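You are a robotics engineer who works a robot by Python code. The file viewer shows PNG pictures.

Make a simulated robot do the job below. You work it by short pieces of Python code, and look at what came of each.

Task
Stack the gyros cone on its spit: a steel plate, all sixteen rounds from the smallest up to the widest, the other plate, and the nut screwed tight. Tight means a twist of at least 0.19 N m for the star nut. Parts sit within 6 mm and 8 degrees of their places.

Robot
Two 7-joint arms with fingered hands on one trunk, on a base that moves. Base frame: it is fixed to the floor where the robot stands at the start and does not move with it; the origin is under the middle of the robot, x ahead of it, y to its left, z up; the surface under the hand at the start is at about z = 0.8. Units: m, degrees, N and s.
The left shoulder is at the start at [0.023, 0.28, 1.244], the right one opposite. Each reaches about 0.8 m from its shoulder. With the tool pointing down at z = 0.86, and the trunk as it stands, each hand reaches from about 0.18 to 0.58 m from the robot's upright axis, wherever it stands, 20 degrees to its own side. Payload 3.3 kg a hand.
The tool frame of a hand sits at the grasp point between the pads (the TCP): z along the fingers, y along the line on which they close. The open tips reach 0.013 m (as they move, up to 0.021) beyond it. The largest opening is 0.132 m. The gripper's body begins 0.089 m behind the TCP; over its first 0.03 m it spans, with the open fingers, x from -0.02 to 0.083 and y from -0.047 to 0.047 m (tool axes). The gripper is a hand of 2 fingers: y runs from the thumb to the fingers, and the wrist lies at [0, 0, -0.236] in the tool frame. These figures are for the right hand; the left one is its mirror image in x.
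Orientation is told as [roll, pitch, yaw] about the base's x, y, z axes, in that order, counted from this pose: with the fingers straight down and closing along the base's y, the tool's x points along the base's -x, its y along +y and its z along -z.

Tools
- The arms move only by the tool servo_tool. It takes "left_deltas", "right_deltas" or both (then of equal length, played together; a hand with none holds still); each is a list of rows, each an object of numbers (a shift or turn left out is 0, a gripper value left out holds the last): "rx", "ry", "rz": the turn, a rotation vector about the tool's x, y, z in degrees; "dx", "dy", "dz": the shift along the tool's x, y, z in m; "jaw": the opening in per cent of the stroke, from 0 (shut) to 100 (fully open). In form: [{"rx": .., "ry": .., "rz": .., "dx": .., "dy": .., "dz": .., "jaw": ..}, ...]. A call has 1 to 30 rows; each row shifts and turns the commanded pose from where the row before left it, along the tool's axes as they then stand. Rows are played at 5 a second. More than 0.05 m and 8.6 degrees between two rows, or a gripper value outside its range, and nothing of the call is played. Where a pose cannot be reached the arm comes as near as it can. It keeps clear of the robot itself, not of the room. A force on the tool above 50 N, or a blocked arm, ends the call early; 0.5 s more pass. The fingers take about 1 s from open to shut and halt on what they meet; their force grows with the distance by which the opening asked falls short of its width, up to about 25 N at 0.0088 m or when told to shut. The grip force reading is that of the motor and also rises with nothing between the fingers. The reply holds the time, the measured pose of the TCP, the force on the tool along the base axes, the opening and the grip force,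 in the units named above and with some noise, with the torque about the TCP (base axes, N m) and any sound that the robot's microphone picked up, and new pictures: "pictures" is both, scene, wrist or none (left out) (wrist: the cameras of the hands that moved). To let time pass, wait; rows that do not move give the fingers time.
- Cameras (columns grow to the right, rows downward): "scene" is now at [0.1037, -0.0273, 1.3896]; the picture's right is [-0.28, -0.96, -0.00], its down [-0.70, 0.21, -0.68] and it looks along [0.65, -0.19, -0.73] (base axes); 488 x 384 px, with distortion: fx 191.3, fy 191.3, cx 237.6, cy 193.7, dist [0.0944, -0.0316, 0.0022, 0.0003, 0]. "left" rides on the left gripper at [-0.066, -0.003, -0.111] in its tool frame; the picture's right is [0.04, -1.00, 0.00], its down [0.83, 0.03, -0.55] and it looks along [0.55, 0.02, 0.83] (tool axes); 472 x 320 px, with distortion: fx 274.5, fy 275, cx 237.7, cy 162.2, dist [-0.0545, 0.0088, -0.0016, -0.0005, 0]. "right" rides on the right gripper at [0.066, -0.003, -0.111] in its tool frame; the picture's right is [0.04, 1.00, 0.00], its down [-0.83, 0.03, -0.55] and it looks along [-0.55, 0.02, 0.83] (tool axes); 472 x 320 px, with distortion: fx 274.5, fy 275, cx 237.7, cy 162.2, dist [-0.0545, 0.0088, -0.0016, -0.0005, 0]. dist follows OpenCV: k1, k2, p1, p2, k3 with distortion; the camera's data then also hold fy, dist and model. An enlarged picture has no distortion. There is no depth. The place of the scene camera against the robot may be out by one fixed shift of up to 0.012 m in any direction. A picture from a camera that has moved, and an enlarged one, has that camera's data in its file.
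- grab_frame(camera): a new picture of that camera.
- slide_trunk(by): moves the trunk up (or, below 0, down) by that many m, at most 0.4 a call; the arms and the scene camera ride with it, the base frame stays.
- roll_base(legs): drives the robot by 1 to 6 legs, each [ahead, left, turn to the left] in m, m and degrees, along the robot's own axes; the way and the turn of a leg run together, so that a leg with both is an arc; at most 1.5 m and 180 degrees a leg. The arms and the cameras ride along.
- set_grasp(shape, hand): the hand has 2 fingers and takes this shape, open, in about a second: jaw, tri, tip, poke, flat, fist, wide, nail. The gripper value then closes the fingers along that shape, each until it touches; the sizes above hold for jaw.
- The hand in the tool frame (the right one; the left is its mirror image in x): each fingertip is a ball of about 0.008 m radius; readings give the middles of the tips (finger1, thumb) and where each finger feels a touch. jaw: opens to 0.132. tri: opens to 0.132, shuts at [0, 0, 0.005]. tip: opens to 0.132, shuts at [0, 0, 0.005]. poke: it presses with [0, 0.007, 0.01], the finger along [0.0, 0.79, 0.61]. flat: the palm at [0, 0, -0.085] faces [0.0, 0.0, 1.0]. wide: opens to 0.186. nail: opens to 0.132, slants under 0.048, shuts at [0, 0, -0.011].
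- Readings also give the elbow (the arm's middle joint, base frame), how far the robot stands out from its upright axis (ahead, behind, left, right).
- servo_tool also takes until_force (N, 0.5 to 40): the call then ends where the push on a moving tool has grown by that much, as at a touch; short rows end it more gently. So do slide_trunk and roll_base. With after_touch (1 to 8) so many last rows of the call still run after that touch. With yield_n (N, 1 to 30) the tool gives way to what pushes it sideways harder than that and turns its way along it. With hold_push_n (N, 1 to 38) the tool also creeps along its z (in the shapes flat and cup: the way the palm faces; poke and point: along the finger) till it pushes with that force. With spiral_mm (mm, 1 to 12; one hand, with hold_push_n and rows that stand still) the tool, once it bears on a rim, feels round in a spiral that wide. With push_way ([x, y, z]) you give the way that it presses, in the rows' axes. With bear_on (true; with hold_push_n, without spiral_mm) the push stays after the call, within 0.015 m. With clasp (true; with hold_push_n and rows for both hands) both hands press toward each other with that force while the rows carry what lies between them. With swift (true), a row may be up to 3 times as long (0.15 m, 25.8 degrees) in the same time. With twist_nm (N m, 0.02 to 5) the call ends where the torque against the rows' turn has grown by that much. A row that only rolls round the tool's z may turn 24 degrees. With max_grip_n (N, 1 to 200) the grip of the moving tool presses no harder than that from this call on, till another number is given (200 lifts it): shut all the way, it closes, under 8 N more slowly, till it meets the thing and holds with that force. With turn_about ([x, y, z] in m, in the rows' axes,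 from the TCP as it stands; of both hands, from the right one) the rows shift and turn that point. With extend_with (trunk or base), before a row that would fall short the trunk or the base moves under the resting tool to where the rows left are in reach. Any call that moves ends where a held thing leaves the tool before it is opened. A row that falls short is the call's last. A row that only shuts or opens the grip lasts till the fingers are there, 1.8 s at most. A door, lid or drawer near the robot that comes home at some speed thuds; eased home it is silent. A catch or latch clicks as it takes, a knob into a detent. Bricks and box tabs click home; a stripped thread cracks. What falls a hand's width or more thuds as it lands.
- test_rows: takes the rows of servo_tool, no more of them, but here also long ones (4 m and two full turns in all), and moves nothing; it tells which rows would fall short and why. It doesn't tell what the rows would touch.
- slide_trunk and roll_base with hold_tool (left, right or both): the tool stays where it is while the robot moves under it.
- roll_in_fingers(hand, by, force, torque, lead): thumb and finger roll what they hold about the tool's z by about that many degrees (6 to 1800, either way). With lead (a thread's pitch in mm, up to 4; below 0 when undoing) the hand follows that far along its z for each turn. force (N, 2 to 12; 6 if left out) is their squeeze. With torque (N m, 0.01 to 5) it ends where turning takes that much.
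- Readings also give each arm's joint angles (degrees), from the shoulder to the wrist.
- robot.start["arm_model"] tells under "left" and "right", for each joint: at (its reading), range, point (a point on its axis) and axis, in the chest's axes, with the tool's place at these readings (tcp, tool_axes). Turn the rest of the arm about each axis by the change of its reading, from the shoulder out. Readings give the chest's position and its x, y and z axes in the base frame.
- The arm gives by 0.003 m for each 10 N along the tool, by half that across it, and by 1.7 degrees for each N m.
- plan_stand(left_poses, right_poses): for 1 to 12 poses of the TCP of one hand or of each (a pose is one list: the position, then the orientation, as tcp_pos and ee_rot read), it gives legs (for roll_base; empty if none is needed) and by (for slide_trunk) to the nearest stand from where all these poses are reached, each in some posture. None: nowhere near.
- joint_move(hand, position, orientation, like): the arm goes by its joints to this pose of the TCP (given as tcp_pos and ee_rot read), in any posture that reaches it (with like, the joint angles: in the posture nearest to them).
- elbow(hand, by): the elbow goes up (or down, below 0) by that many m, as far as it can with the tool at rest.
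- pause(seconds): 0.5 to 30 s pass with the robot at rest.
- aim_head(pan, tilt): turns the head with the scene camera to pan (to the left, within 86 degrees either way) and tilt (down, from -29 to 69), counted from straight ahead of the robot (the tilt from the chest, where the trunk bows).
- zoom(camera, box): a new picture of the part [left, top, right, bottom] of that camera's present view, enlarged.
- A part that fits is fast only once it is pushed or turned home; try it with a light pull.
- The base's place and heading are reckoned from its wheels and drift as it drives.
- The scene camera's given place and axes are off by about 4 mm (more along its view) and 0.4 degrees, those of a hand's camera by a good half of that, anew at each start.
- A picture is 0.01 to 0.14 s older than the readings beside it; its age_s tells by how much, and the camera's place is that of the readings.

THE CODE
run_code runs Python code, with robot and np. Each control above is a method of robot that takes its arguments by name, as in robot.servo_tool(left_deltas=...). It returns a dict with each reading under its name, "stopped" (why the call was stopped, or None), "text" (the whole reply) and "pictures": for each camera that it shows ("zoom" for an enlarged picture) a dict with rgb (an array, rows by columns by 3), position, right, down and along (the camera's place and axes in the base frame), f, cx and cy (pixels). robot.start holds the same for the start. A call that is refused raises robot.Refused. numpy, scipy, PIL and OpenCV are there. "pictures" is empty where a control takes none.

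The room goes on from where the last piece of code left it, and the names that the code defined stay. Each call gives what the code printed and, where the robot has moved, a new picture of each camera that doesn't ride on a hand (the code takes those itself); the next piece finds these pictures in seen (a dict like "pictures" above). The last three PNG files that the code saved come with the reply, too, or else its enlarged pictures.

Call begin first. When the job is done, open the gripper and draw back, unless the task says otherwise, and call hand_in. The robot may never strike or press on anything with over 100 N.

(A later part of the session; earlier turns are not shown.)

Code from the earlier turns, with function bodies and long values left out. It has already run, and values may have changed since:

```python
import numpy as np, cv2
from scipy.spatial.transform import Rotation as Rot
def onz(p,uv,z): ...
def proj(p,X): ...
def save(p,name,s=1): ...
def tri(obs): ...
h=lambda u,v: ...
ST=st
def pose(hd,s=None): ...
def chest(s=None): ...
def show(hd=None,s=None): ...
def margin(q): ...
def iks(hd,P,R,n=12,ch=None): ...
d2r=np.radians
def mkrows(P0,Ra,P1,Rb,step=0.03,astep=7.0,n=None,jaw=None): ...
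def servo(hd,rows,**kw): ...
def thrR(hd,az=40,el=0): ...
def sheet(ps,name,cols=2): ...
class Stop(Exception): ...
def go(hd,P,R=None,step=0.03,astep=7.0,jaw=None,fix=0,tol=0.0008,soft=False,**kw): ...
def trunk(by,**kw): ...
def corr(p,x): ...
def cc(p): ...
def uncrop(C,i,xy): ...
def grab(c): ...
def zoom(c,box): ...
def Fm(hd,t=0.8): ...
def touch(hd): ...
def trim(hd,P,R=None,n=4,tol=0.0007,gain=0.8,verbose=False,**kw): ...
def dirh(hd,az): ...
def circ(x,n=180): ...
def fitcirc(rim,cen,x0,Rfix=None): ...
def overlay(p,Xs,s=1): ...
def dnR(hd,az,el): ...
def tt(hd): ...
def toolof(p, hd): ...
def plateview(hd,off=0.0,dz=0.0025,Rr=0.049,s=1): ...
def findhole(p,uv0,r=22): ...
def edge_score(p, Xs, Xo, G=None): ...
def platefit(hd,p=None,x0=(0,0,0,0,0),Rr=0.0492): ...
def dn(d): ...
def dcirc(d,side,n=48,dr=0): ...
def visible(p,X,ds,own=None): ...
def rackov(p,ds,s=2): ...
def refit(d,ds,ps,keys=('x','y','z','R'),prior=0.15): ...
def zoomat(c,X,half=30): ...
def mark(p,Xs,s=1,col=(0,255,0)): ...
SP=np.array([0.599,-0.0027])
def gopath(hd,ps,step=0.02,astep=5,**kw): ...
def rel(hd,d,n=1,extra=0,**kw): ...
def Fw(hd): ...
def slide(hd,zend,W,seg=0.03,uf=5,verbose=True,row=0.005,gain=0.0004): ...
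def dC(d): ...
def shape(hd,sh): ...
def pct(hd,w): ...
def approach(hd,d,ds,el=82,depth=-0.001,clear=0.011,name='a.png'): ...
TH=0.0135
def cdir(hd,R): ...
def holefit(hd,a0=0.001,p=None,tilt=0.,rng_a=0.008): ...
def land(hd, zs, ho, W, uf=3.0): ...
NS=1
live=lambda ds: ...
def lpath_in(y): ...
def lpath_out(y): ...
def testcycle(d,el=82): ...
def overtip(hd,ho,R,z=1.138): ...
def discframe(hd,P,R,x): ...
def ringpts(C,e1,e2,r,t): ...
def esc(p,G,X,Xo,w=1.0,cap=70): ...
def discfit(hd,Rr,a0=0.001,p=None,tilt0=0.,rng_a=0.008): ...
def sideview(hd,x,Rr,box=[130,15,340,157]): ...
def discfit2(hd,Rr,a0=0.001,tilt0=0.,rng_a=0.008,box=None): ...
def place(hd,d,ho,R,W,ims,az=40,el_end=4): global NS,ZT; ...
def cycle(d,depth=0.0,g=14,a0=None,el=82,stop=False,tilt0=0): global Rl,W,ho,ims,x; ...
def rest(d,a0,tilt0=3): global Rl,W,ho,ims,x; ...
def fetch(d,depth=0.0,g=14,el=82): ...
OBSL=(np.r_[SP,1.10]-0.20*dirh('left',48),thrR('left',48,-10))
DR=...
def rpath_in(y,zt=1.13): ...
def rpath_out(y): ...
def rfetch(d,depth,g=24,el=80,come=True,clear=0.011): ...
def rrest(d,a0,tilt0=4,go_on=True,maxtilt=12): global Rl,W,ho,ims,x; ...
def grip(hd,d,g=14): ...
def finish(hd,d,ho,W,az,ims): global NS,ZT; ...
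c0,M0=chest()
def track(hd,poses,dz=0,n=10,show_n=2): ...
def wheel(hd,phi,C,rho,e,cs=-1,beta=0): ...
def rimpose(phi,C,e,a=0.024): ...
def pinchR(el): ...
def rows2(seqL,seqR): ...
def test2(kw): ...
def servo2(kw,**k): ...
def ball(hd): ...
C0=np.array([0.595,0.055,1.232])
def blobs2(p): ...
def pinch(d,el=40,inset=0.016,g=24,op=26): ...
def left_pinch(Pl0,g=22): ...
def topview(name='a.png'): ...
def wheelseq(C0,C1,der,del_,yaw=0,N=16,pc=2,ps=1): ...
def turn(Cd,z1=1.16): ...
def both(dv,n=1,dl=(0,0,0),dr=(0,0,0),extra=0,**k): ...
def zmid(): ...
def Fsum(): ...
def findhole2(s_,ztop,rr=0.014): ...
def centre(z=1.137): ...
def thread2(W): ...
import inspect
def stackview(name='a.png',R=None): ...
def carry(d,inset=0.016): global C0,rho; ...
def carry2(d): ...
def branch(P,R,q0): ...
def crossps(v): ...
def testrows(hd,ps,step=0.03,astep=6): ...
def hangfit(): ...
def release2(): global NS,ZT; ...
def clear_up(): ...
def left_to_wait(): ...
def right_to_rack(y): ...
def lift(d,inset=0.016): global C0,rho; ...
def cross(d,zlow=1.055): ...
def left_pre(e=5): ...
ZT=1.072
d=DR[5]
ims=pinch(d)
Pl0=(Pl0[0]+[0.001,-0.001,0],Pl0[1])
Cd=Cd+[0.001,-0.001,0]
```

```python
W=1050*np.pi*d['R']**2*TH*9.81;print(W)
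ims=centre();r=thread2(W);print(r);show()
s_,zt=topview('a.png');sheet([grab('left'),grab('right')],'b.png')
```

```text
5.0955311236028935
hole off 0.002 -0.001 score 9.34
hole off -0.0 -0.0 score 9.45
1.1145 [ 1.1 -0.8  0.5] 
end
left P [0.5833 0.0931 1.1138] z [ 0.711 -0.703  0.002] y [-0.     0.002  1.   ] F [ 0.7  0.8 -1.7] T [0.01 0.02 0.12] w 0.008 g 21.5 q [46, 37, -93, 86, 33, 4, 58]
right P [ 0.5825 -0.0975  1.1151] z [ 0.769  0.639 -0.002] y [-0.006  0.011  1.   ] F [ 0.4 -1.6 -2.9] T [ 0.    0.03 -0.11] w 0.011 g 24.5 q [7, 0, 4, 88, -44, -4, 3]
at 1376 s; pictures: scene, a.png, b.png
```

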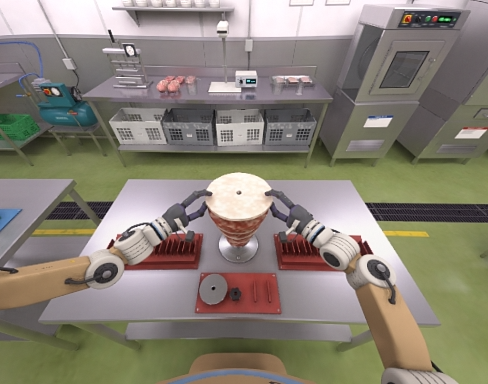

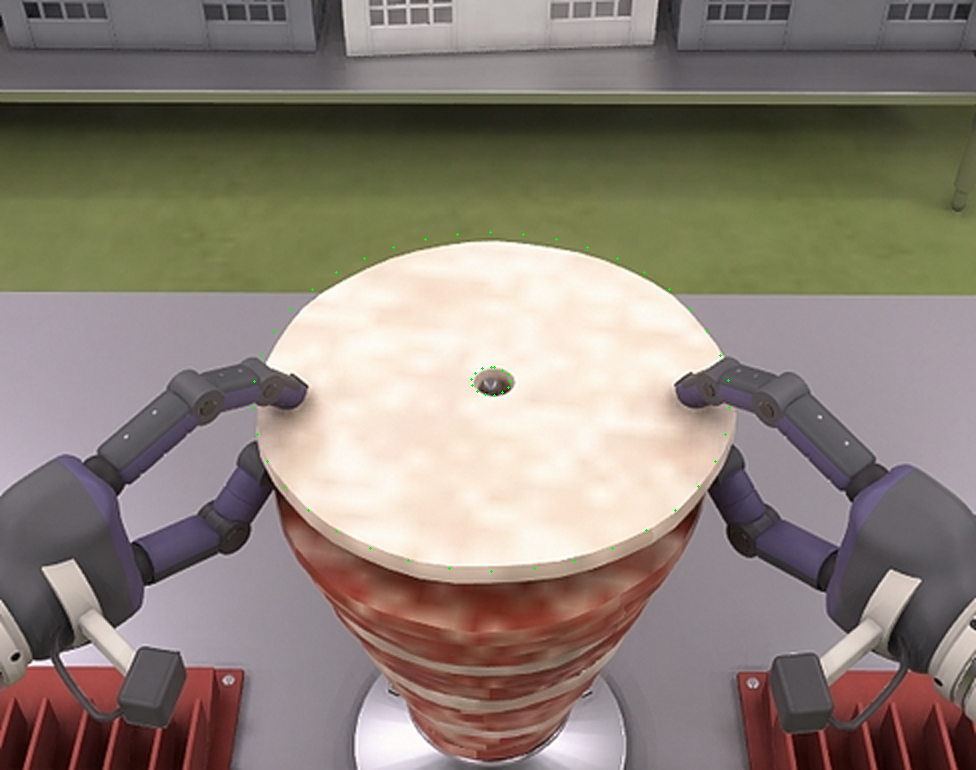

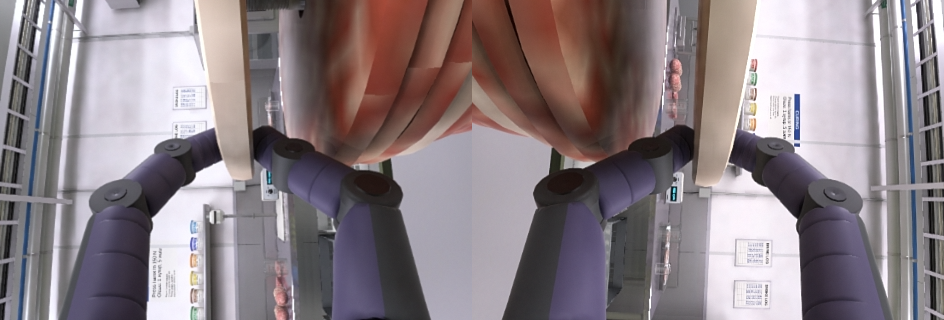

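```python
both([0,0,-0.004],n=3,until_force=3);print(ST['stopped'],zmid(),Fsum().round(1))
release2();print(NS,ZT)
stackview();sheet([grab('left'),grab('right')],'b.png');show()
```

```text
None 1.1099956370047213 [-0.5 -1.1 -4.4]
[-0.  -1.4  1.4] 0.0177 0.0163
[ 0.4 -1.7 -1.8] [-0.5  0.2 -2.5]  []
[-0.3 -0.1 -1.2] [ 0.1  1.4 -1. ]  []
[-0.3 -0.9 -2.4] [-0.1  0.3 -2.5]  []
[0.6 0.  0.4] [-0.2  0.7 -0.2]  []
16 1.0855000000000001
left P [0.571  0.1269 1.1057] z [ 0.711 -0.703 -0.   ] y [ 0. -0.  1.] F [0.6 0.  0.4] T [0.02 0.01 0.01] w 0.0174 g 0.1 q [44, 42, -92, 87, 34, 9, 59]
right P [ 0.5703 -0.1276  1.1057] z [0.766 0.643 0.002] y [-0.009  0.008  1.   ] F [-0.2  0.7 -0.2] T [-0.01 -0.    0.01] w 0.0167 g 0.0 q [5, 4, 6, 89, -46, 0, 5]
at 1384 s; pictures: scene, a.png, b.png
```

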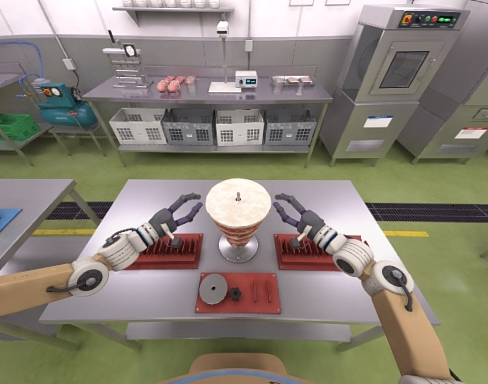

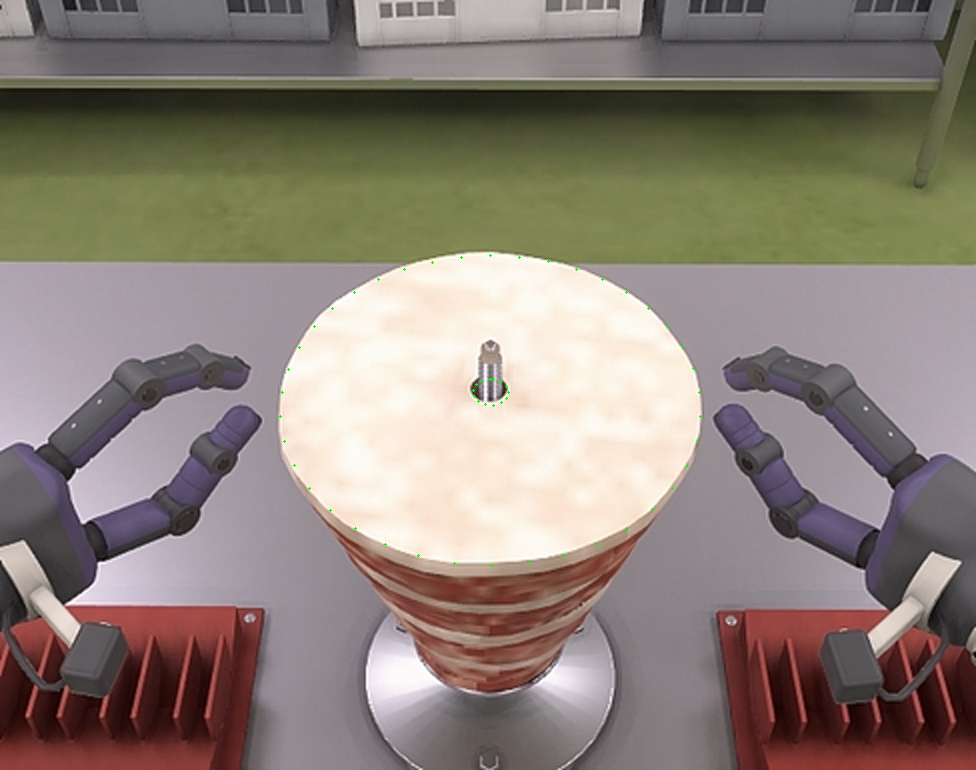

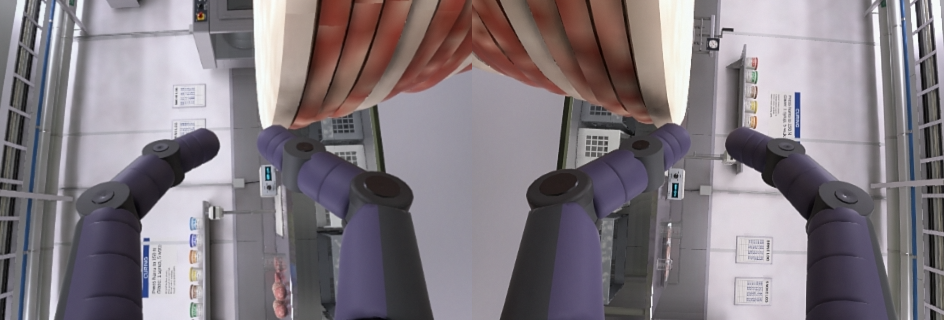

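```python
ZT=1.0865
clear_up();show()
print(OBSL,ST['trunk travel left (down, up)'],c0,chest()[0])
s_=zoomat('scene',[0.405,0.045,0.82],32);save(cv2.resize(s_['rgb'],None,fx=2,fy=2,interpolation=cv2.INTER_CUBIC),'a.png')
```

```text
None
left P [0.5572 0.145  1.1742] z [ 0.711 -0.703 -0.   ] y [ 0. -0.  1.] F [-0.6 -0.4 -0.3] T [ 0.02 -0.02  0.  ] w 0.0392 g 0.0 q [50, 53, -93, 104, 30, 1, 59]
right P [ 0.5558 -0.145   1.1719] z [ 0.767  0.641 -0.   ] y [-0.007  0.008  1.   ] F [ 0.4 -0.7 -0.4] T [ 0.   -0.02  0.03] w 0.0345 g 0.1 q [4, 6, 11, 106, -52, -9, 18]
(array([0.4652, 0.1459, 1.1   ]), array([[ 0.1162,  0.7431,  0.659 ],
       [-0.129 ,  0.6691, -0.7319],
       [-0.9848,  0.    ,  0.1736]])) [-0.686, 0.074] [0.0625 0.0024 1.3694] [0.0632 0.0037 1.4049]
at 1386 s; pictures: scene, a.png
```

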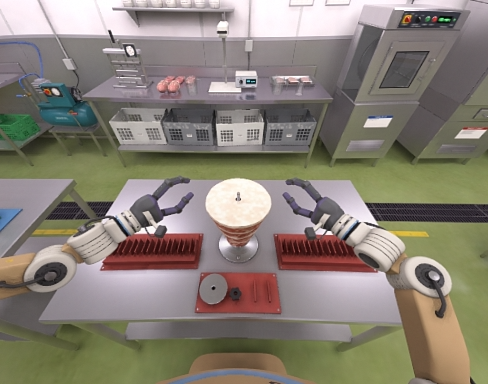

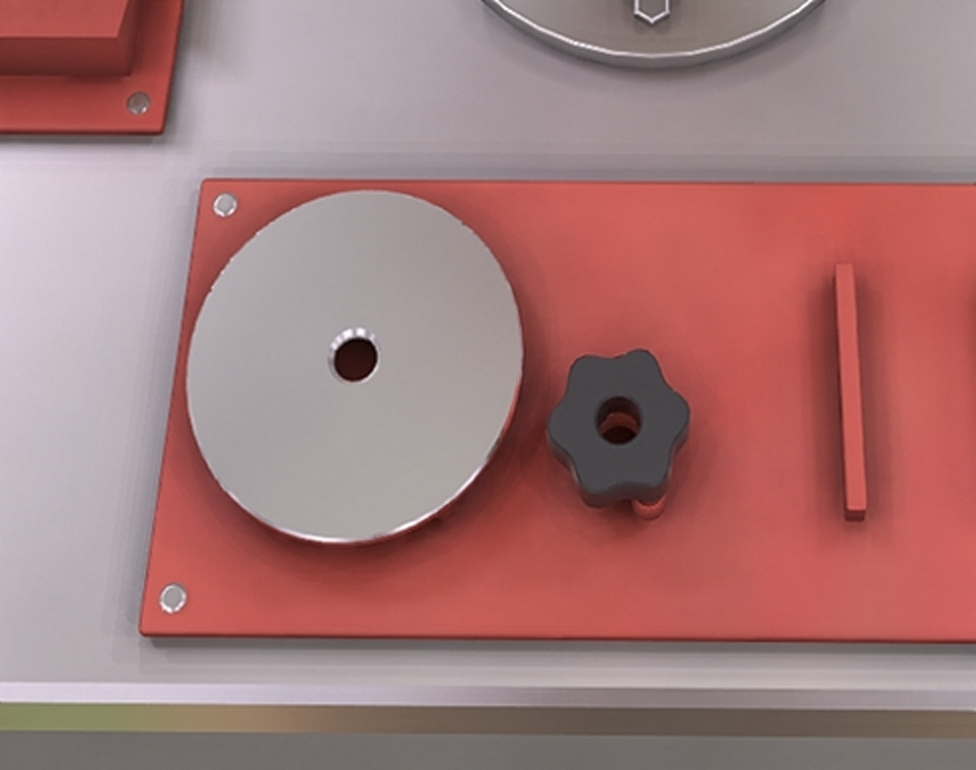

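```python
Cp=onz(s_,[h(354,355)],0.8228)[0];print(Cp,onz(s_,[h(188,375),h(522,360),h(375,190),h(335,541)],0.8228))
Cn=onz(s_,[h(619,420)],0.833)[0];print('nut',Cn,onz(s_,[h(547,425),h(690,410),h(588,352),h(641,349),h(592,494),h(656,488)],0.833))
Rp=dnR('right',87,60);Tp=np.r_[Cp[:2],0.8205]-0.0045*Rp[:,2]
poses={'pick':(Tp,Rp),'up':(Tp+[-0.015,0,0.15],Rp),'high':([0.40,0.05,1.14],dnR('right',80,60)),'mid':([0.5,0.0,1.145],dnR('right',60,62)),'over':([0.597,-0.004,1.14],dnR('right',45,63)),'place':([0.597,-0.004,1.10],dnR('right',45,63))}
for dz in(-0.10,-0.05,0,0.035):
    print('dz',dz)
    for k,(P,R) in poses.items():
        qs=iks('right',np.array(P),R,n=10,ch=(c0+[0,0,dz],M0));print('  ',k,[(np.round(q).astype(int).tolist(),round(margin(q))) for q in qs[:2]])
```

```text
[0.416  0.0869 0.8228] [[0.4103 0.1356 0.8228]
 [0.4145 0.0368 0.8228]
 [0.4653 0.0847 0.8228]
 [0.3657 0.0879 0.8228]]
nut [0.3945 0.0077 0.833 ] [[ 0.3931  0.0284  0.833 ]
 [ 0.3972 -0.0129  0.833 ]
 [ 0.4132  0.0169  0.833 ]
 [ 0.414   0.0013  0.833 ]
 [ 0.3749  0.0151  0.833 ]
 [ 0.3764 -0.003   0.833 ]]
dz -0.1
   pick [([56, 0, -80, 68, -55, -19, -37], 23)]
   up [([88, 4, -94, 94, -55, -4, 2], 27)]
   high [([117, 11, -92, 105, -55, 15, 26], 29)]
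   mid [([118, 12, -99, 91, -59, 17, 28], 25)]
   over [([115, -1, -105, 58, -62, 22, 23], 22), ([68, -23, -20, 63, 48, -113, -145], 0)]
   place [([109, 0, -103, 61, -62, 14, 22], 22), ([62, -23, -21, 65, 50, -109, -148], 0)]
dz -0.05
   pick [([52, -3, -83, 56, -48, -16, -47], 20), ([39, -6, -53, 53, -55, -35, -71], 17)]
   up [([78, 3, -93, 89, -56, -10, -7], 26)]
   high [([109, 11, -94, 107, -55, 7, 23], 29)]
   mid [([111, 13, -98, 93, -59, 9, 27], 25)]
   over [([108, 1, -102, 61, -62, 12, 22], 22)]
   place [([101, 1, -99, 62, -61, 6, 19], 23)]
dz 0
   pick [([48, -9, -85, 38, -42, -8, -58], 14), ([41, -11, -60, 35, -45, -23, -80], 12)]
   up [([66, 3, -87, 82, -57, -16, -20], 26)]
   high []
   mid [([103, 13, -98, 94, -58, 1, 24], 26)]
   over [([100, 2, -99, 62, -61, 5, 19], 23)]
   place [([91, 2, -92, 59, -62, -3, 12], 22), ([50, -23, 4, 64, -49, -94, -76], 0)]
dz 0.035
   pick [([49, -21, -122, 17, -25, 19, -33], 2)]
   up [([60, 2, -85, 76, -55, -18, -29], 25)]
   high [([94, 10, -95, 106, -56, -5, 15], 28)]
   mid [([96, 13, -97, 93, -58, -4, 20], 26), ([31, -23, -19, 97, 20, -112, -140], 0)]
   over [([93, 2, -94, 60, -62, -2, 13], 22)]
   place [([86, 1, -90, 57, -61, -8, 7], 23), ([54, -14, -8, 53, -67, -77, -51], 9)]
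at 1386 s; pictures: none, as the robot has not moved
```

```python
P,R=pose('left');gopath('left',[([0.50,0.22,1.22],R),([0.44,0.27,1.24],thrR('left',40,10))],step=0.035,astep=8);show('left')
P,R=pose('right');go('right',[0.50,-0.16,1.22],R)
ps=[([0.46,-0.10,1.2],dnR('right',55,40)),([0.42,0.0,1.17],dnR('right',75,60))]
print(testrows('right',ps))
try:
    gopath('right',ps,step=0.03,astep=7)
except Stop as e: print(e)
show('right');print(ST['right_elbow'])
```

```text
left P [0.4414 0.2705 1.2413] z [ 0.753 -0.634 -0.177] y [ 0.644  0.765 -0.006] F [ 0.2 -1.2  0.3] T [-0.   -0.04  0.  ] w 0.0393 g 0.0 q [46, 95, -87, 137, 21, 1, 154]
('every row is in reach', 22)
right P [0.4204 0.     1.1714] z [ 0.132  0.479 -0.868] y [-0.965  0.26  -0.003] F [-0.2  0.4 -0.2] T [0.04 0.02 0.  ] w 0.0342 g 0.0 q [86, 18, -74, 111, -76, -7, 16]
[0.3059, -0.5339, 1.3922]
at 1396 s; pictures: scene
```

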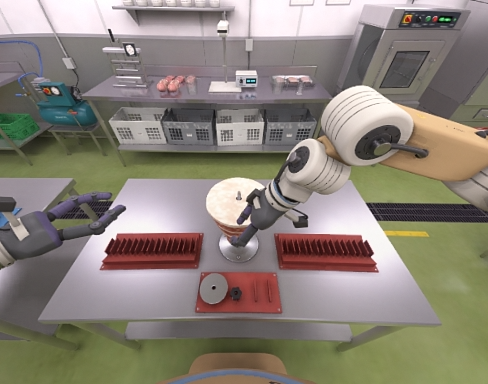

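```python
go('right',[0.395,0.07,1.14],Rp);trunk(-0.095);show()
print(testrows('right',[([0.40,0.08,0.93],Rp),(Tp+[0,0,0.05],Rp),(Tp,Rp)]))
go('right',[0.405,0.082,0.92],Rp,jaw=85);go('right',Tp+[0,0,0.045],Rp,step=0.02,until_force=5);trim('right',Tp+[0,0,0.045],Rp,n=2,tol=0.001);show('right');tt('right')
p=grab('right');save(overlay(p,np.r_[circ(np.r_[Cp,0,0,0.05],48)[0],[Cp]],2),'a.png')
```

```text
left P [0.441  0.2697 1.1486] z [ 0.754 -0.633 -0.174] y [ 0.643  0.766 -0.002] F [ 0.7 -0.1 -0.6] T [-0.02 -0.04  0.  ] w 0.0393 g 0.0 q [24, 96, -66, 138, 24, 0, 154]
right P [0.3958 0.0702 1.0457] z [ 0.025  0.501 -0.865] y [-0.999  0.053  0.002] F [-1.1 -1.4  0.1] T [-0.02  0.03 -0.02] w 0.0342 g 0.0 q [81, 6, -76, 98, -74, -9, 1]
('every row is in reach', 8)
right P [0.4168 0.0849 0.8713] z [ 0.02   0.498 -0.867] y [-0.999  0.051  0.006] F [-0.7  0.4 -0.5] T [ 0.01  0.01 -0.02] w 0.1097 g 0.0 q [64, 1, -92, 72, -50, -12, -28]
  t 1404.0 w 0.1097 g 0.0 tips [[-0.1, 62.8, 6.1], [-0.1, -65.5, 4.0]] touch None
at 1404 s; pictures: scene, a.png
```

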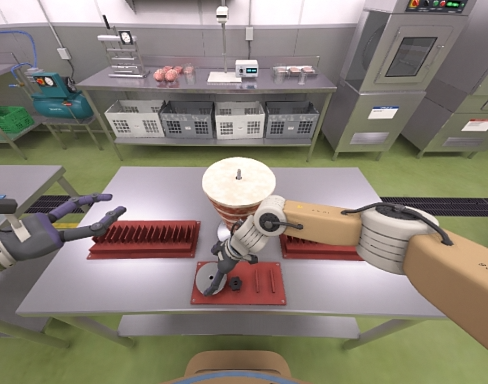

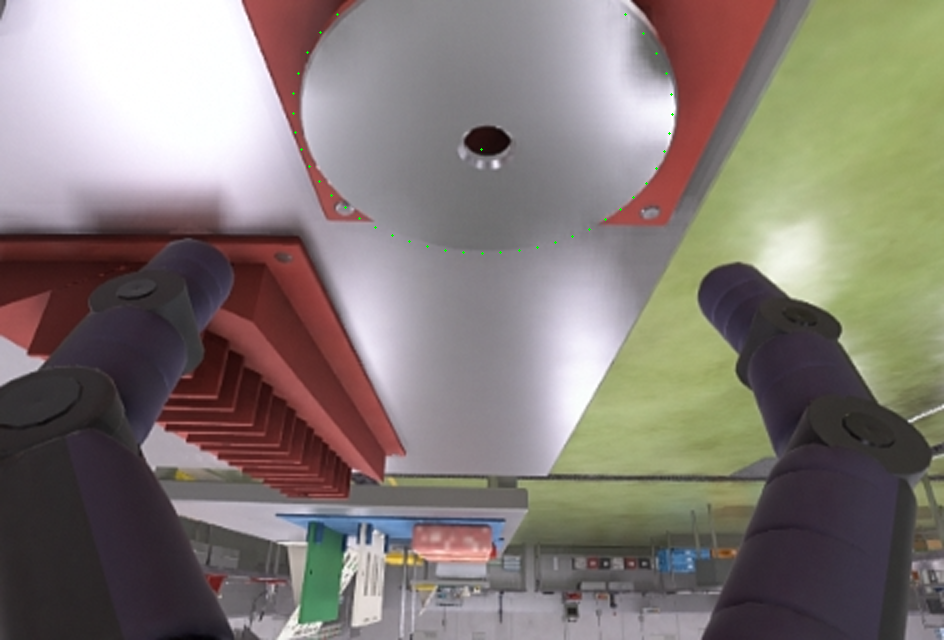

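```python
Cp2=onz(p,[h(486,147)],0.8228)[0];print(Cp2)
Tp=np.r_[Cp2[:2],0]-0.0045*Rp[:,2];Tp[2]=0.8235
go('right',Tp+[0,0,0.012],Rp,step=0.012,until_force=4);trim('right',Tp+[0,0,0.012],Rp,n=2,tol=0.001)
go('right',Tp,Rp,step=0.004,until_force=4);print(trim('right',Tp,Rp,n=3,tol=0.0009));show('right');tt('right')
p=grab('right');save(plateview('right',off=0.0045,dz=0.0025,Rr=0.05,s=2),'a.png')
s_=zoomat('scene',Cp2,34);save(s_['rgb'],'b.png')
```

```text
[0.4147 0.086  0.8228]
[0.     0.0002 0.0017]
right P [0.4146 0.084  0.8252] z [ 0.024  0.502 -0.864] y [-0.999  0.05   0.002] F [-0.8 -0.4  0.2] T [ 0.01 -0.04  0.02] w 0.1097 g 0.1 q [59, -1, -95, 63, -43, -10, -34]
  t 1409.6 w 0.1097 g 0.1 tips [[-0.1, 62.8, 6.1], [-0.1, -65.5, 4.0]] touch None
at 1410 s; pictures: scene, a.png, b.png
```

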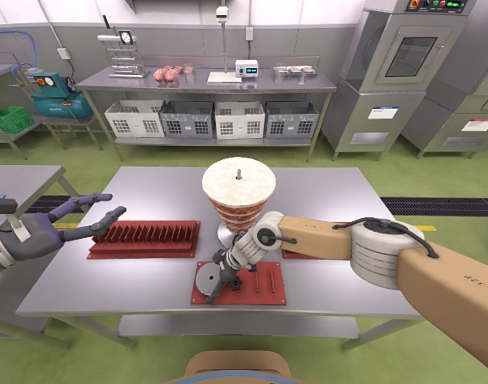

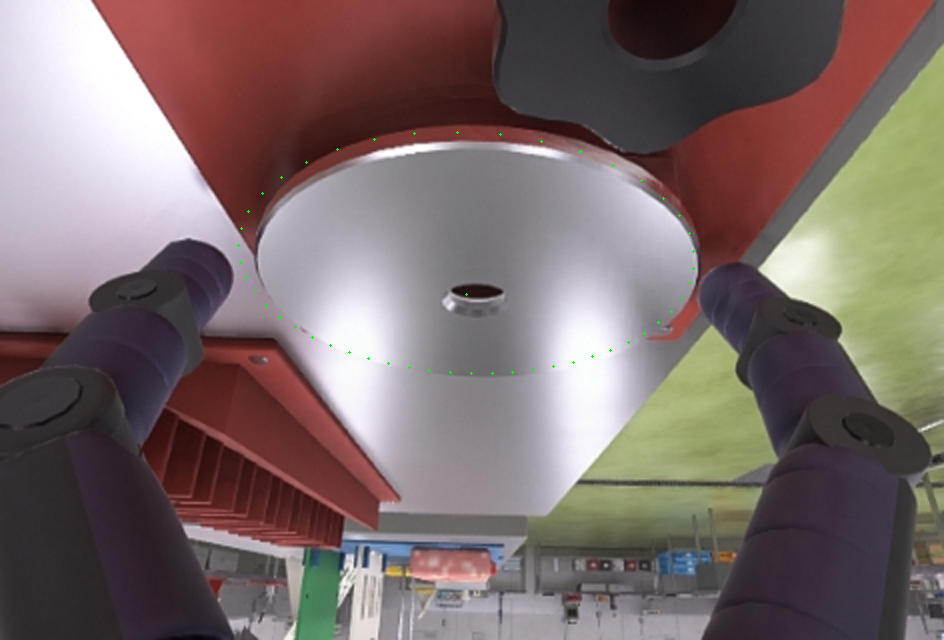

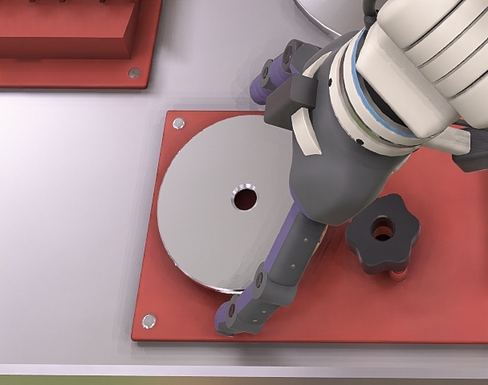

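```python
P,R=toolof(p,'right');tips=np.array([P+R@np.array(v)/1000 for v in([-0.1,62.8,6.1],[-0.1,-65.5,4.0])])
print(P,tips,proj(p,tips)*2+0.5,proj(s_,tips))
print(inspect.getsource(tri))
print(tri([p,s_],[h(475,301),(244,196.5)]))
z_=zoom('right',[180,100,300,181]);
save(overlay(s_,np.vstack([ringpts(t_,s_['right'],s_['down'],0.008,np.linspace(0,6.28,16)) for t_ in tips]),2),'b.png')
save(overlay(p,np.vstack([ringpts(t_,p['right'],p['down'],0.008,np.linspace(0,6.28,16)) for t_ in tips]),2),'a.png')
```

```text
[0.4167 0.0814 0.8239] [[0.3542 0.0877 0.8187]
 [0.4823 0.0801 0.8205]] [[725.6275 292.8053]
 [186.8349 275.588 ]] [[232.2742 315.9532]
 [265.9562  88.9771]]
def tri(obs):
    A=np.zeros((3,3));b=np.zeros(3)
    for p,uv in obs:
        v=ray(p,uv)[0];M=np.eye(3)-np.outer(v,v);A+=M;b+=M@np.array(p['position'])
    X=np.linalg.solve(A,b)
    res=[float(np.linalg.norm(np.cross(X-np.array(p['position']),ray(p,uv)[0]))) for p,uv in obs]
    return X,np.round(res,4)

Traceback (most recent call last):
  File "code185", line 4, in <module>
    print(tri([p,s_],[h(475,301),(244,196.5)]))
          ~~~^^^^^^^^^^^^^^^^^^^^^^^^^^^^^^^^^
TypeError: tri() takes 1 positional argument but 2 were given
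at 1410 s; pictures: none, as the robot has not moved
```

```python
H_=tri([(p,[h(475,301)]),(s_,[(244,196.5)])]);print('hole top',H_)
print('near ball',tri([(p,[h(733,297)]),(s_,[(228,315)])]));print('far ball',tri([(p,[h(198,274)]),(s_,[(262,91)])]))
s2=zoomat('scene',Cp2,20)
save(overlay(s2,np.vstack([ringpts(t_,s_['right'],s_['down'],0.008,np.linspace(0,6.28,16)) for t_ in tips]),2),'b.png')
save(overlay(p,np.vstack([ringpts(t_,p['right'],p['down'],0.008,np.linspace(0,6.28,16)) for t_ in tips]),2),'a.png')
```

```text
hole top (array([0.4153, 0.0869, 0.8227]), array([0.0005, 0.0005]))
near ball (array([0.3532, 0.0891, 0.8199]), array([0.0013, 0.0013]))
far ball (array([0.4816, 0.0828, 0.8185]), array([0.0003, 0.0003]))
at 1410 s; pictures: b.png, a.png
```

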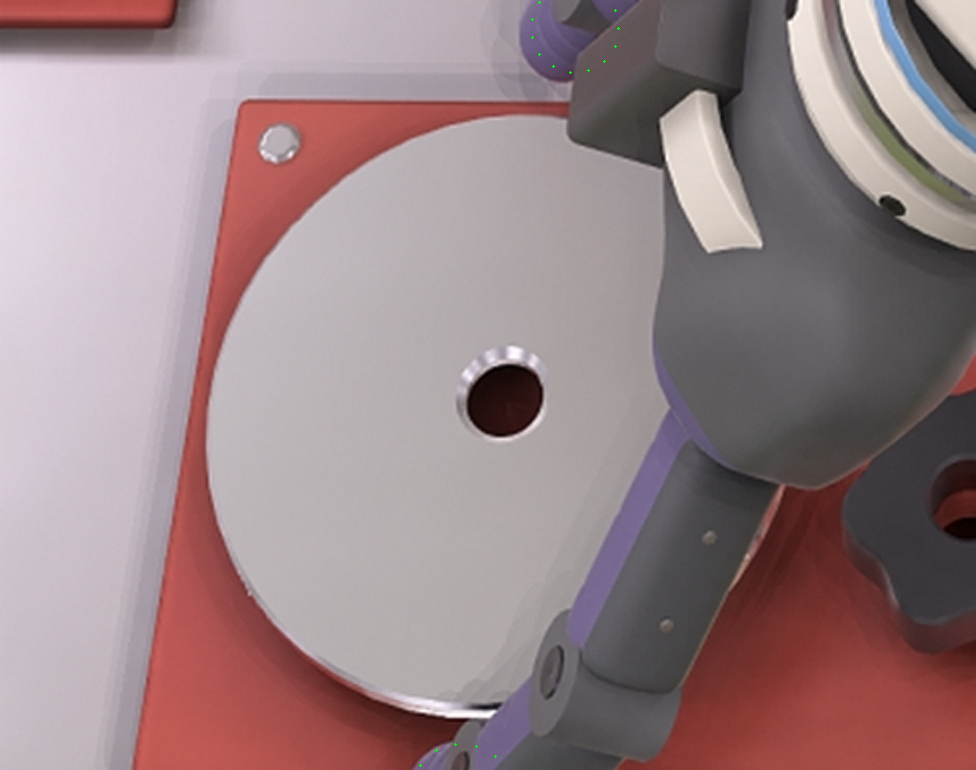

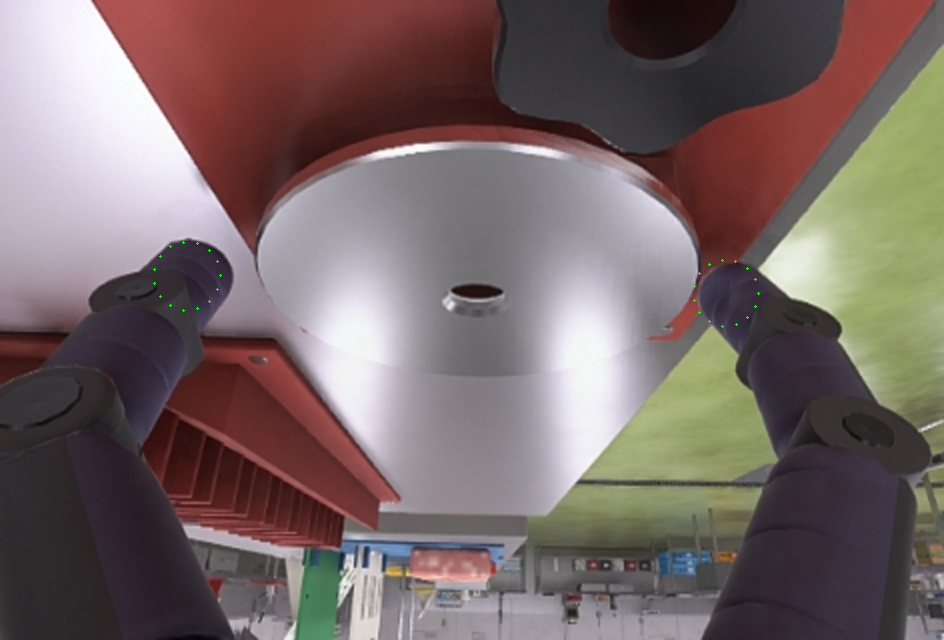

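```python
rel('right',[-0.0018,0.001,0.0003],n=1,extra=1)
servo('right',[dict(jaw=74.5),{},{}],max_grip_n=15);tt('right')
servo('right',[dict(jaw=45),{},{}],max_grip_n=15);tt('right')
servo('right',[{},{},{},{}]);tt('right');show('right')
p=grab('right');save(plateview('right',off=0.0045,dz=0.0025,Rr=0.049,s=2),'a.png')
s_=zoomat('scene',Cp2,30);save(s_['rgb'],'b.png')
```

```text
t 1411.8 w 0.0954 g 0.8 tips [[-0.1, 55.3, 6.2], [0.4, -57.7, 5.1]] touch [[0.1, 47.7, 6.6], [0.2, -49.6, 3.5]]
  t 1412.8 w 0.0919 g 15.4 tips [[-0.2, 52.9, 6.1], [-0.2, -55.9, 5.6]] touch [[0.4, 47.9, 5.9], [0.0, -49.9, 3.2]]
  t 1413.7 w 0.0919 g 15.2 tips [[-0.2, 52.9, 6.1], [-0.2, -55.9, 5.6]] touch [[-0.1, 48.1, 6.3], [0.1, -49.9, 2.5]]
right P [0.413  0.0836 0.8235] z [ 0.025  0.502 -0.864] y [-0.999  0.051  0.   ] F [-0.8 -0.3 -0.3] T [ 0.01 -0.01  0.05] w 0.0919 g 15.2 q [59, -1, -95, 64, -43, -11, -34]
at 1414 s; pictures: scene, a.png, b.png
```

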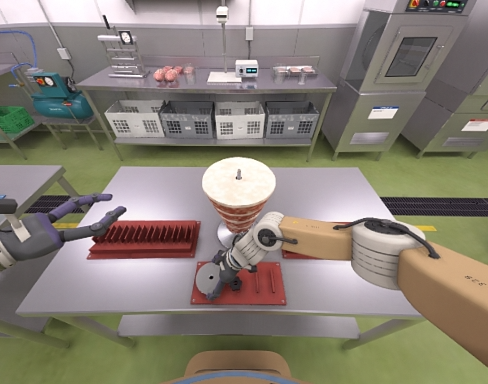

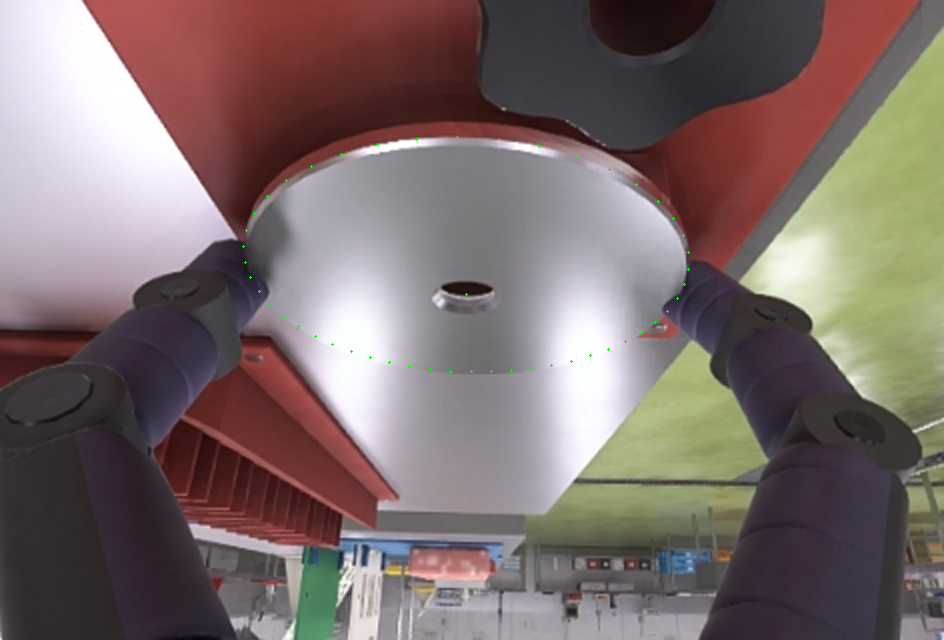

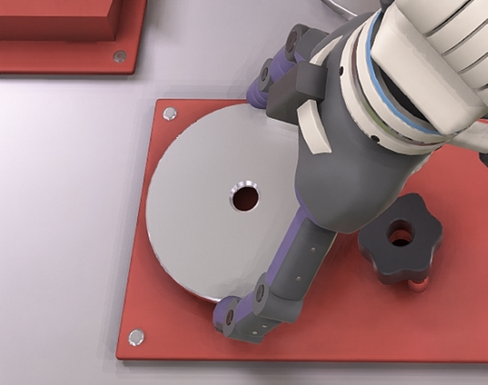

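```python
rel('right',[0,0,0.008],n=4);tt('right');print(Fm('right',1.0));tt('right');print(Fm('right',2.0));tt('right')
rel('right',[0,0,0.004],n=2);rel('right',[0,0,-0.004],n=2);tt('right');show('right')
save(plateview('right',off=0.0045,dz=0.0025,Rr=0.049,s=2),'a.png')
```

```text
t 1415.0 w 0.0918 g 14.7 tips [[-0.2, 52.9, 6.1], [-0.2, -55.9, 5.6]] touch [[-0.7, 47.9, 5.5], [-0.1, -50.0, 4.2]]
[-0.2525  0.1441 -2.91  ]
  t 1416.0 w 0.0918 g 15.2 tips [[-0.2, 52.9, 6.1], [-0.2, -55.9, 5.6]] touch [[0.0, 47.1, 6.2], [-0.6, -50.5, 4.3]]
[ 0.0864  0.0271 -3.09  ]
  t 1418.0 w 0.0918 g 14.8 tips [[-0.2, 52.9, 6.1], [-0.2, -55.9, 5.6]] touch [[0.3, 47.9, 6.1], [-0.4, -49.5, 4.2]]
  t 1419.3 w 0.0918 g 15.0 tips [[-0.2, 52.9, 6.1], [-0.2, -55.9, 5.6]] touch [[0.3, 48.8, 6.0], [0.1, -49.6, 4.7]]
right P [0.4113 0.084  0.8328] z [ 0.024  0.502 -0.864] y [-0.999  0.05   0.002] F [-0.4 -0.2 -2.9] T [-0.01  0.01 -0.01] w 0.0918 g 15.0 q [60, 0, -95, 66, -44, -12, -33]
at 1419 s; pictures: scene, a.png
```

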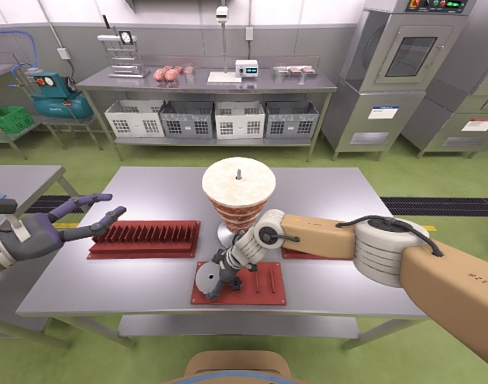

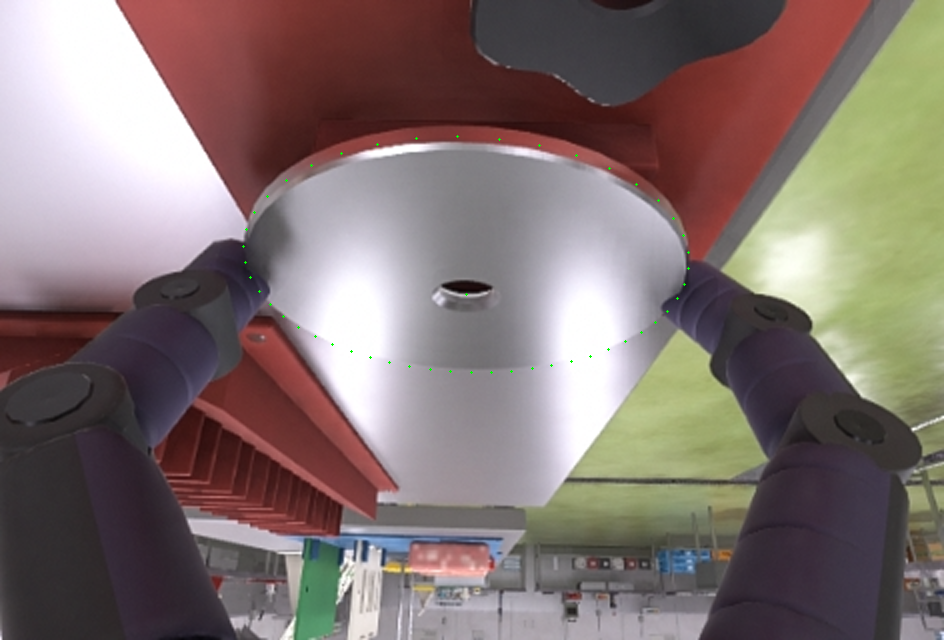

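```python
Ro=dnR('right',45,60)
ps=[([0.40,0.085,0.87],Rp),([0.395,0.085,1.0],Rp),([0.40,0.07,1.14],dnR('right',84,60)),([0.47,0.03,1.145],dnR('right',65,60)),([0.596,-0.005,1.145],Ro),([0.596,-0.005,1.10],Ro)]
print(testrows('right',ps,step=0.04))
gopath('right',ps[:1],step=0.008);tt('right')
gopath('right',ps[1:2],step=0.012);tt('right');show('right')
save(plateview('right',off=0.0045,dz=0.0025,Rr=0.049,s=2),'a.png')
```

```text
('every row is in reach', 19)
  t 1420.7 w 0.0918 g 15.1 tips [[-0.2, 52.9, 6.1], [-0.2, -55.9, 5.6]] touch [[0.1, 48.1, 6.4], [0.9, -50.6, 3.9]]
  t 1423.3 w 0.0919 g 15.5 tips [[-0.2, 52.9, 6.1], [-0.2, -55.9, 5.6]] touch [[0.7, 48.4, 5.7], [0.0, -50.6, 3.6]]
right P [0.3944 0.0867 1.0008] z [ 0.025  0.493 -0.869] y [-0.999  0.051  0.   ] F [-0.6  0.4 -2.5] T [-0.    0.02  0.  ] w 0.0919 g 15.5 q [76, 3, -81, 93, -68, -13, -4]
at 1423 s; pictures: scene, a.png
```

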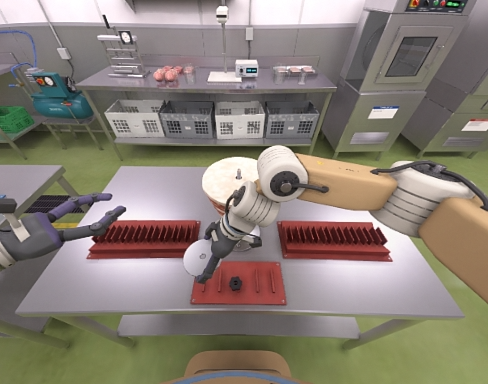

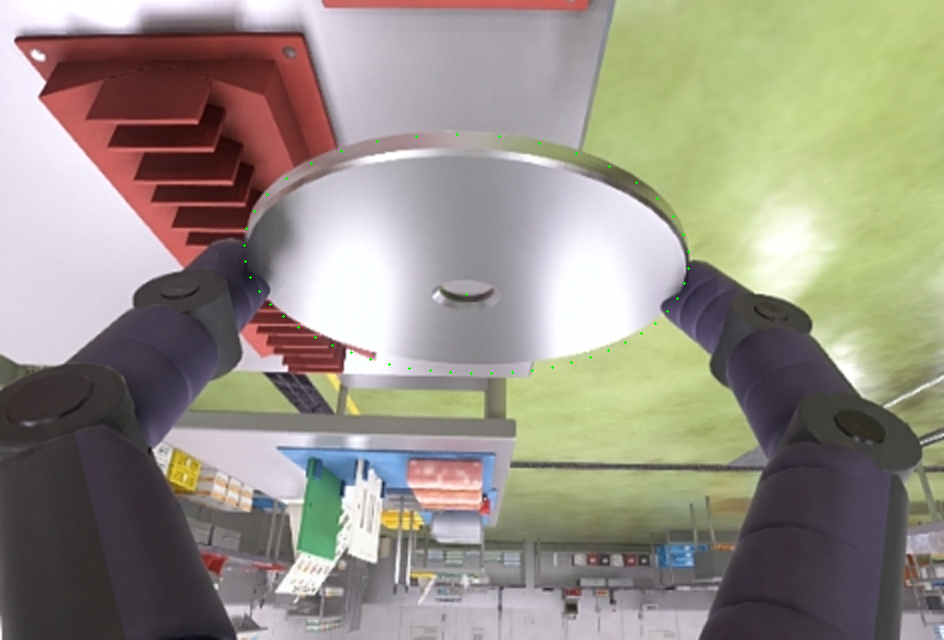

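```python
Ro=dnR('right',45,56)
ps=[([0.40,0.07,1.14],dnR('right',84,58)),([0.47,0.03,1.145],dnR('right',65,57)),(np.r_[SP,1.14]-0.0045*Ro[:,2],Ro)]
gopath('right',ps,step=0.016,astep=3);tt('right');show('right')
save(plateview('right',off=0.0045,dz=0.0025,Rr=0.049,s=2),'a.png')
s_=zoomat('scene',np.r_[SP,1.13],34);save(s_['rgb'],'b.png');p=grab('right')
```

```text
t 1428.8 w 0.0919 g 15.0 tips [[-0.2, 52.9, 6.1], [-0.2, -55.9, 5.6]] touch [[0.7, 48.4, 5.4], [0.1, -49.9, 3.5]]
right P [ 0.5962 -0.004   1.142 ] z [ 0.397  0.398 -0.827] y [-0.705  0.709  0.003] F [-0.4 -0.4 -2.4] T [ 0.   -0.01  0.02] w 0.0919 g 15.0 q [98, 9, -82, 73, -68, -7, 19]
at 1429 s; pictures: scene, a.png, b.png
```

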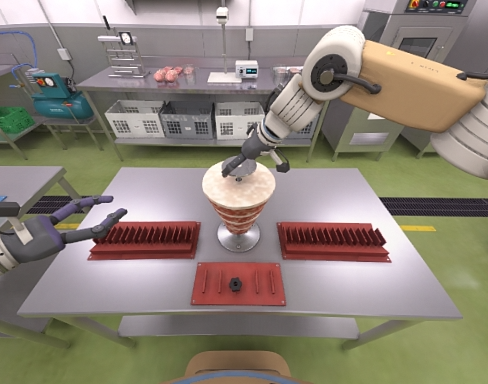

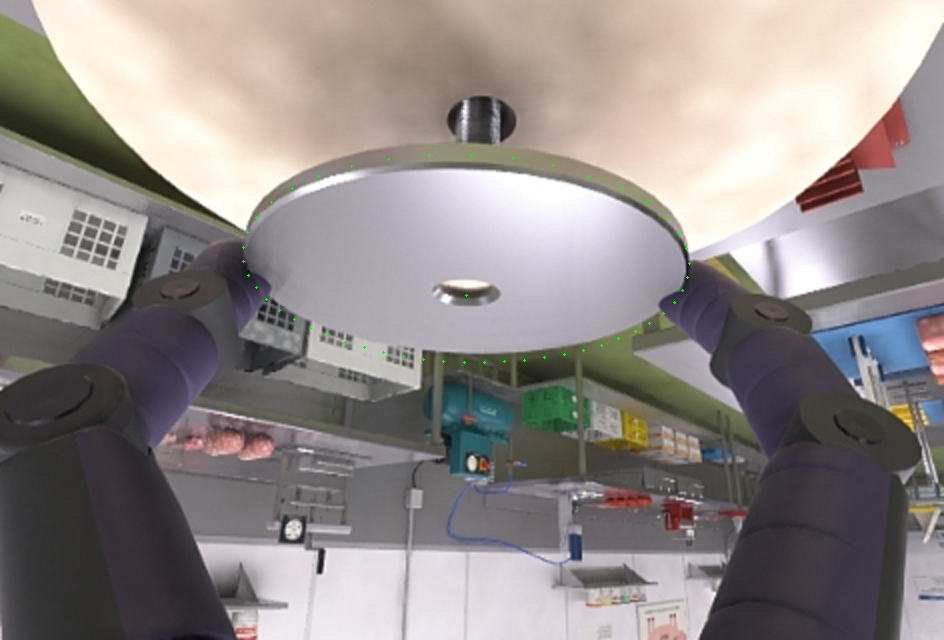

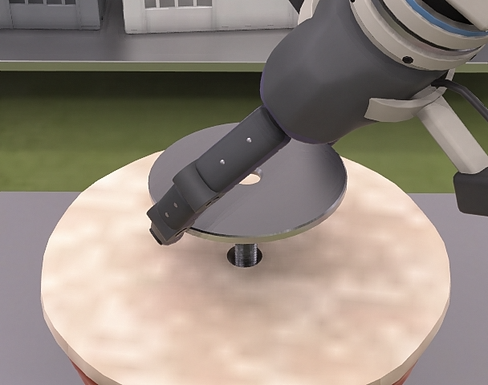

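```python
Hh=tri([(p,[h(466,293)]),(s_,[(249,177)])]);print('hole',Hh, onz(p,[h(466,293)],1.1405),onz(s_,[(249,177)],1.1405))
print('round hole',tri([(p,[h(481,120)]),(s_,[(245,256)])]))
print('spit axis in hand cam',proj(p,[np.r_[SP,1.087],np.r_[SP,1.095]])*2+0.5,'scene',proj(s_,[np.r_[SP,1.087],np.r_[SP,1.095]]))
z_=zoomat('scene',np.r_[SP,1.12],14);save(cv2.resize(z_['rgb'],None,fx=2,fy=2,interpolation=cv2.INTER_CUBIC),'a.png')
```

```text
hole (array([ 0.6006, -0.0041,  1.1387]), array([0.0005, 0.0005])) [[ 0.5987 -0.0063  1.1405]] [[ 0.5974 -0.004   1.1405]]
round hole (array([ 0.5992, -0.0024,  1.0865]), array([0.0004, 0.0004]))
spit axis in hand cam [[480.3997 121.6407]
 [479.7922 144.7287]] scene [[245.8745 256.2525]
 [245.9395 244.7916]]
at 1429 s; pictures: a.png
```

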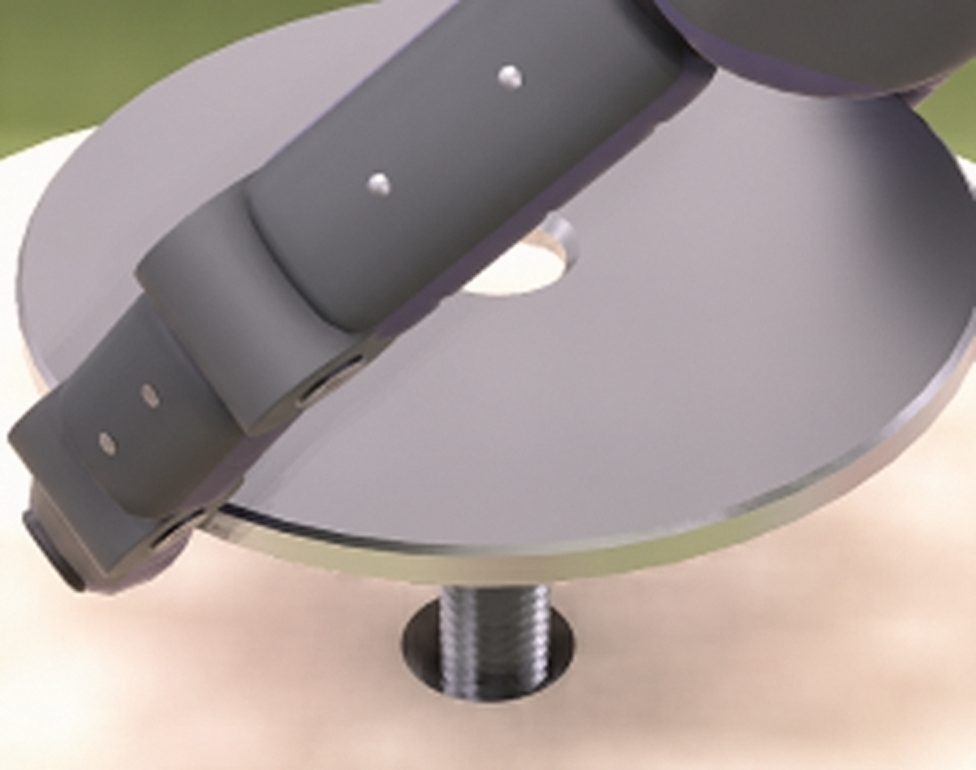

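```python
P,R=pose('right');R2=Rot.from_rotvec(-R[:,1]*d2r(2.5)).as_matrix()@R;print(R[:,2],R2[:,2])
if R2[2,2]<R[2,2]: R2=Rot.from_rotvec(R[:,1]*d2r(2.5)).as_matrix()@R
servo('right',mkrows(P,R,P+0.0045*(R[:,2]-R2[:,2])+[-0.0014,0.0012,-0.008],R2,n=3));tt('right')
r=slide('right',1.112,3.0,seg=0.012,uf=3,row=0.003);print(r);tt('right');show('right')
save(plateview('right',off=0.0045,dz=0.0025,Rr=0.049,s=2),'a.png')
z_=zoomat('scene',np.r_[SP,1.11],20);save(z_['rgb'],'b.png')
```

```text
[ 0.3971  0.3978 -0.8271] [ 0.4223  0.4228 -0.8018]
  t 1429.8 w 0.0919 g 15.1 tips [[-0.2, 52.9, 6.1], [-0.2, -55.9, 5.6]] touch [[0.3, 48.1, 5.9], [0.3, -49.7, 3.7]]
[ 0.5951 -0.0059  1.1238] [-0.6 -0.8 -0.3] 0.0919 14.9 
[ 0.595  -0.0037  1.111 ] [-0.8 -0.1  0.8] 0.0918 15.2 
end
  t 1432.3 w 0.0918 g 15.2 tips [[-0.2, 52.9, 6.1], [-0.2, -55.9, 5.6]] touch [[-0.1, 48.7, 6.5], [0.4, -50.3, 4.1]]
right P [ 0.595  -0.0037  1.111 ] z [ 0.42   0.419 -0.805] y [-0.704  0.711  0.003] F [-0.8 -0.1 -2.2] T [-0.02  0.02 -0.01] w 0.0918 g 15.2 q [93, 12, -83, 78, -63, -12, 18]
at 1432 s; pictures: scene, a.png, b.png
```

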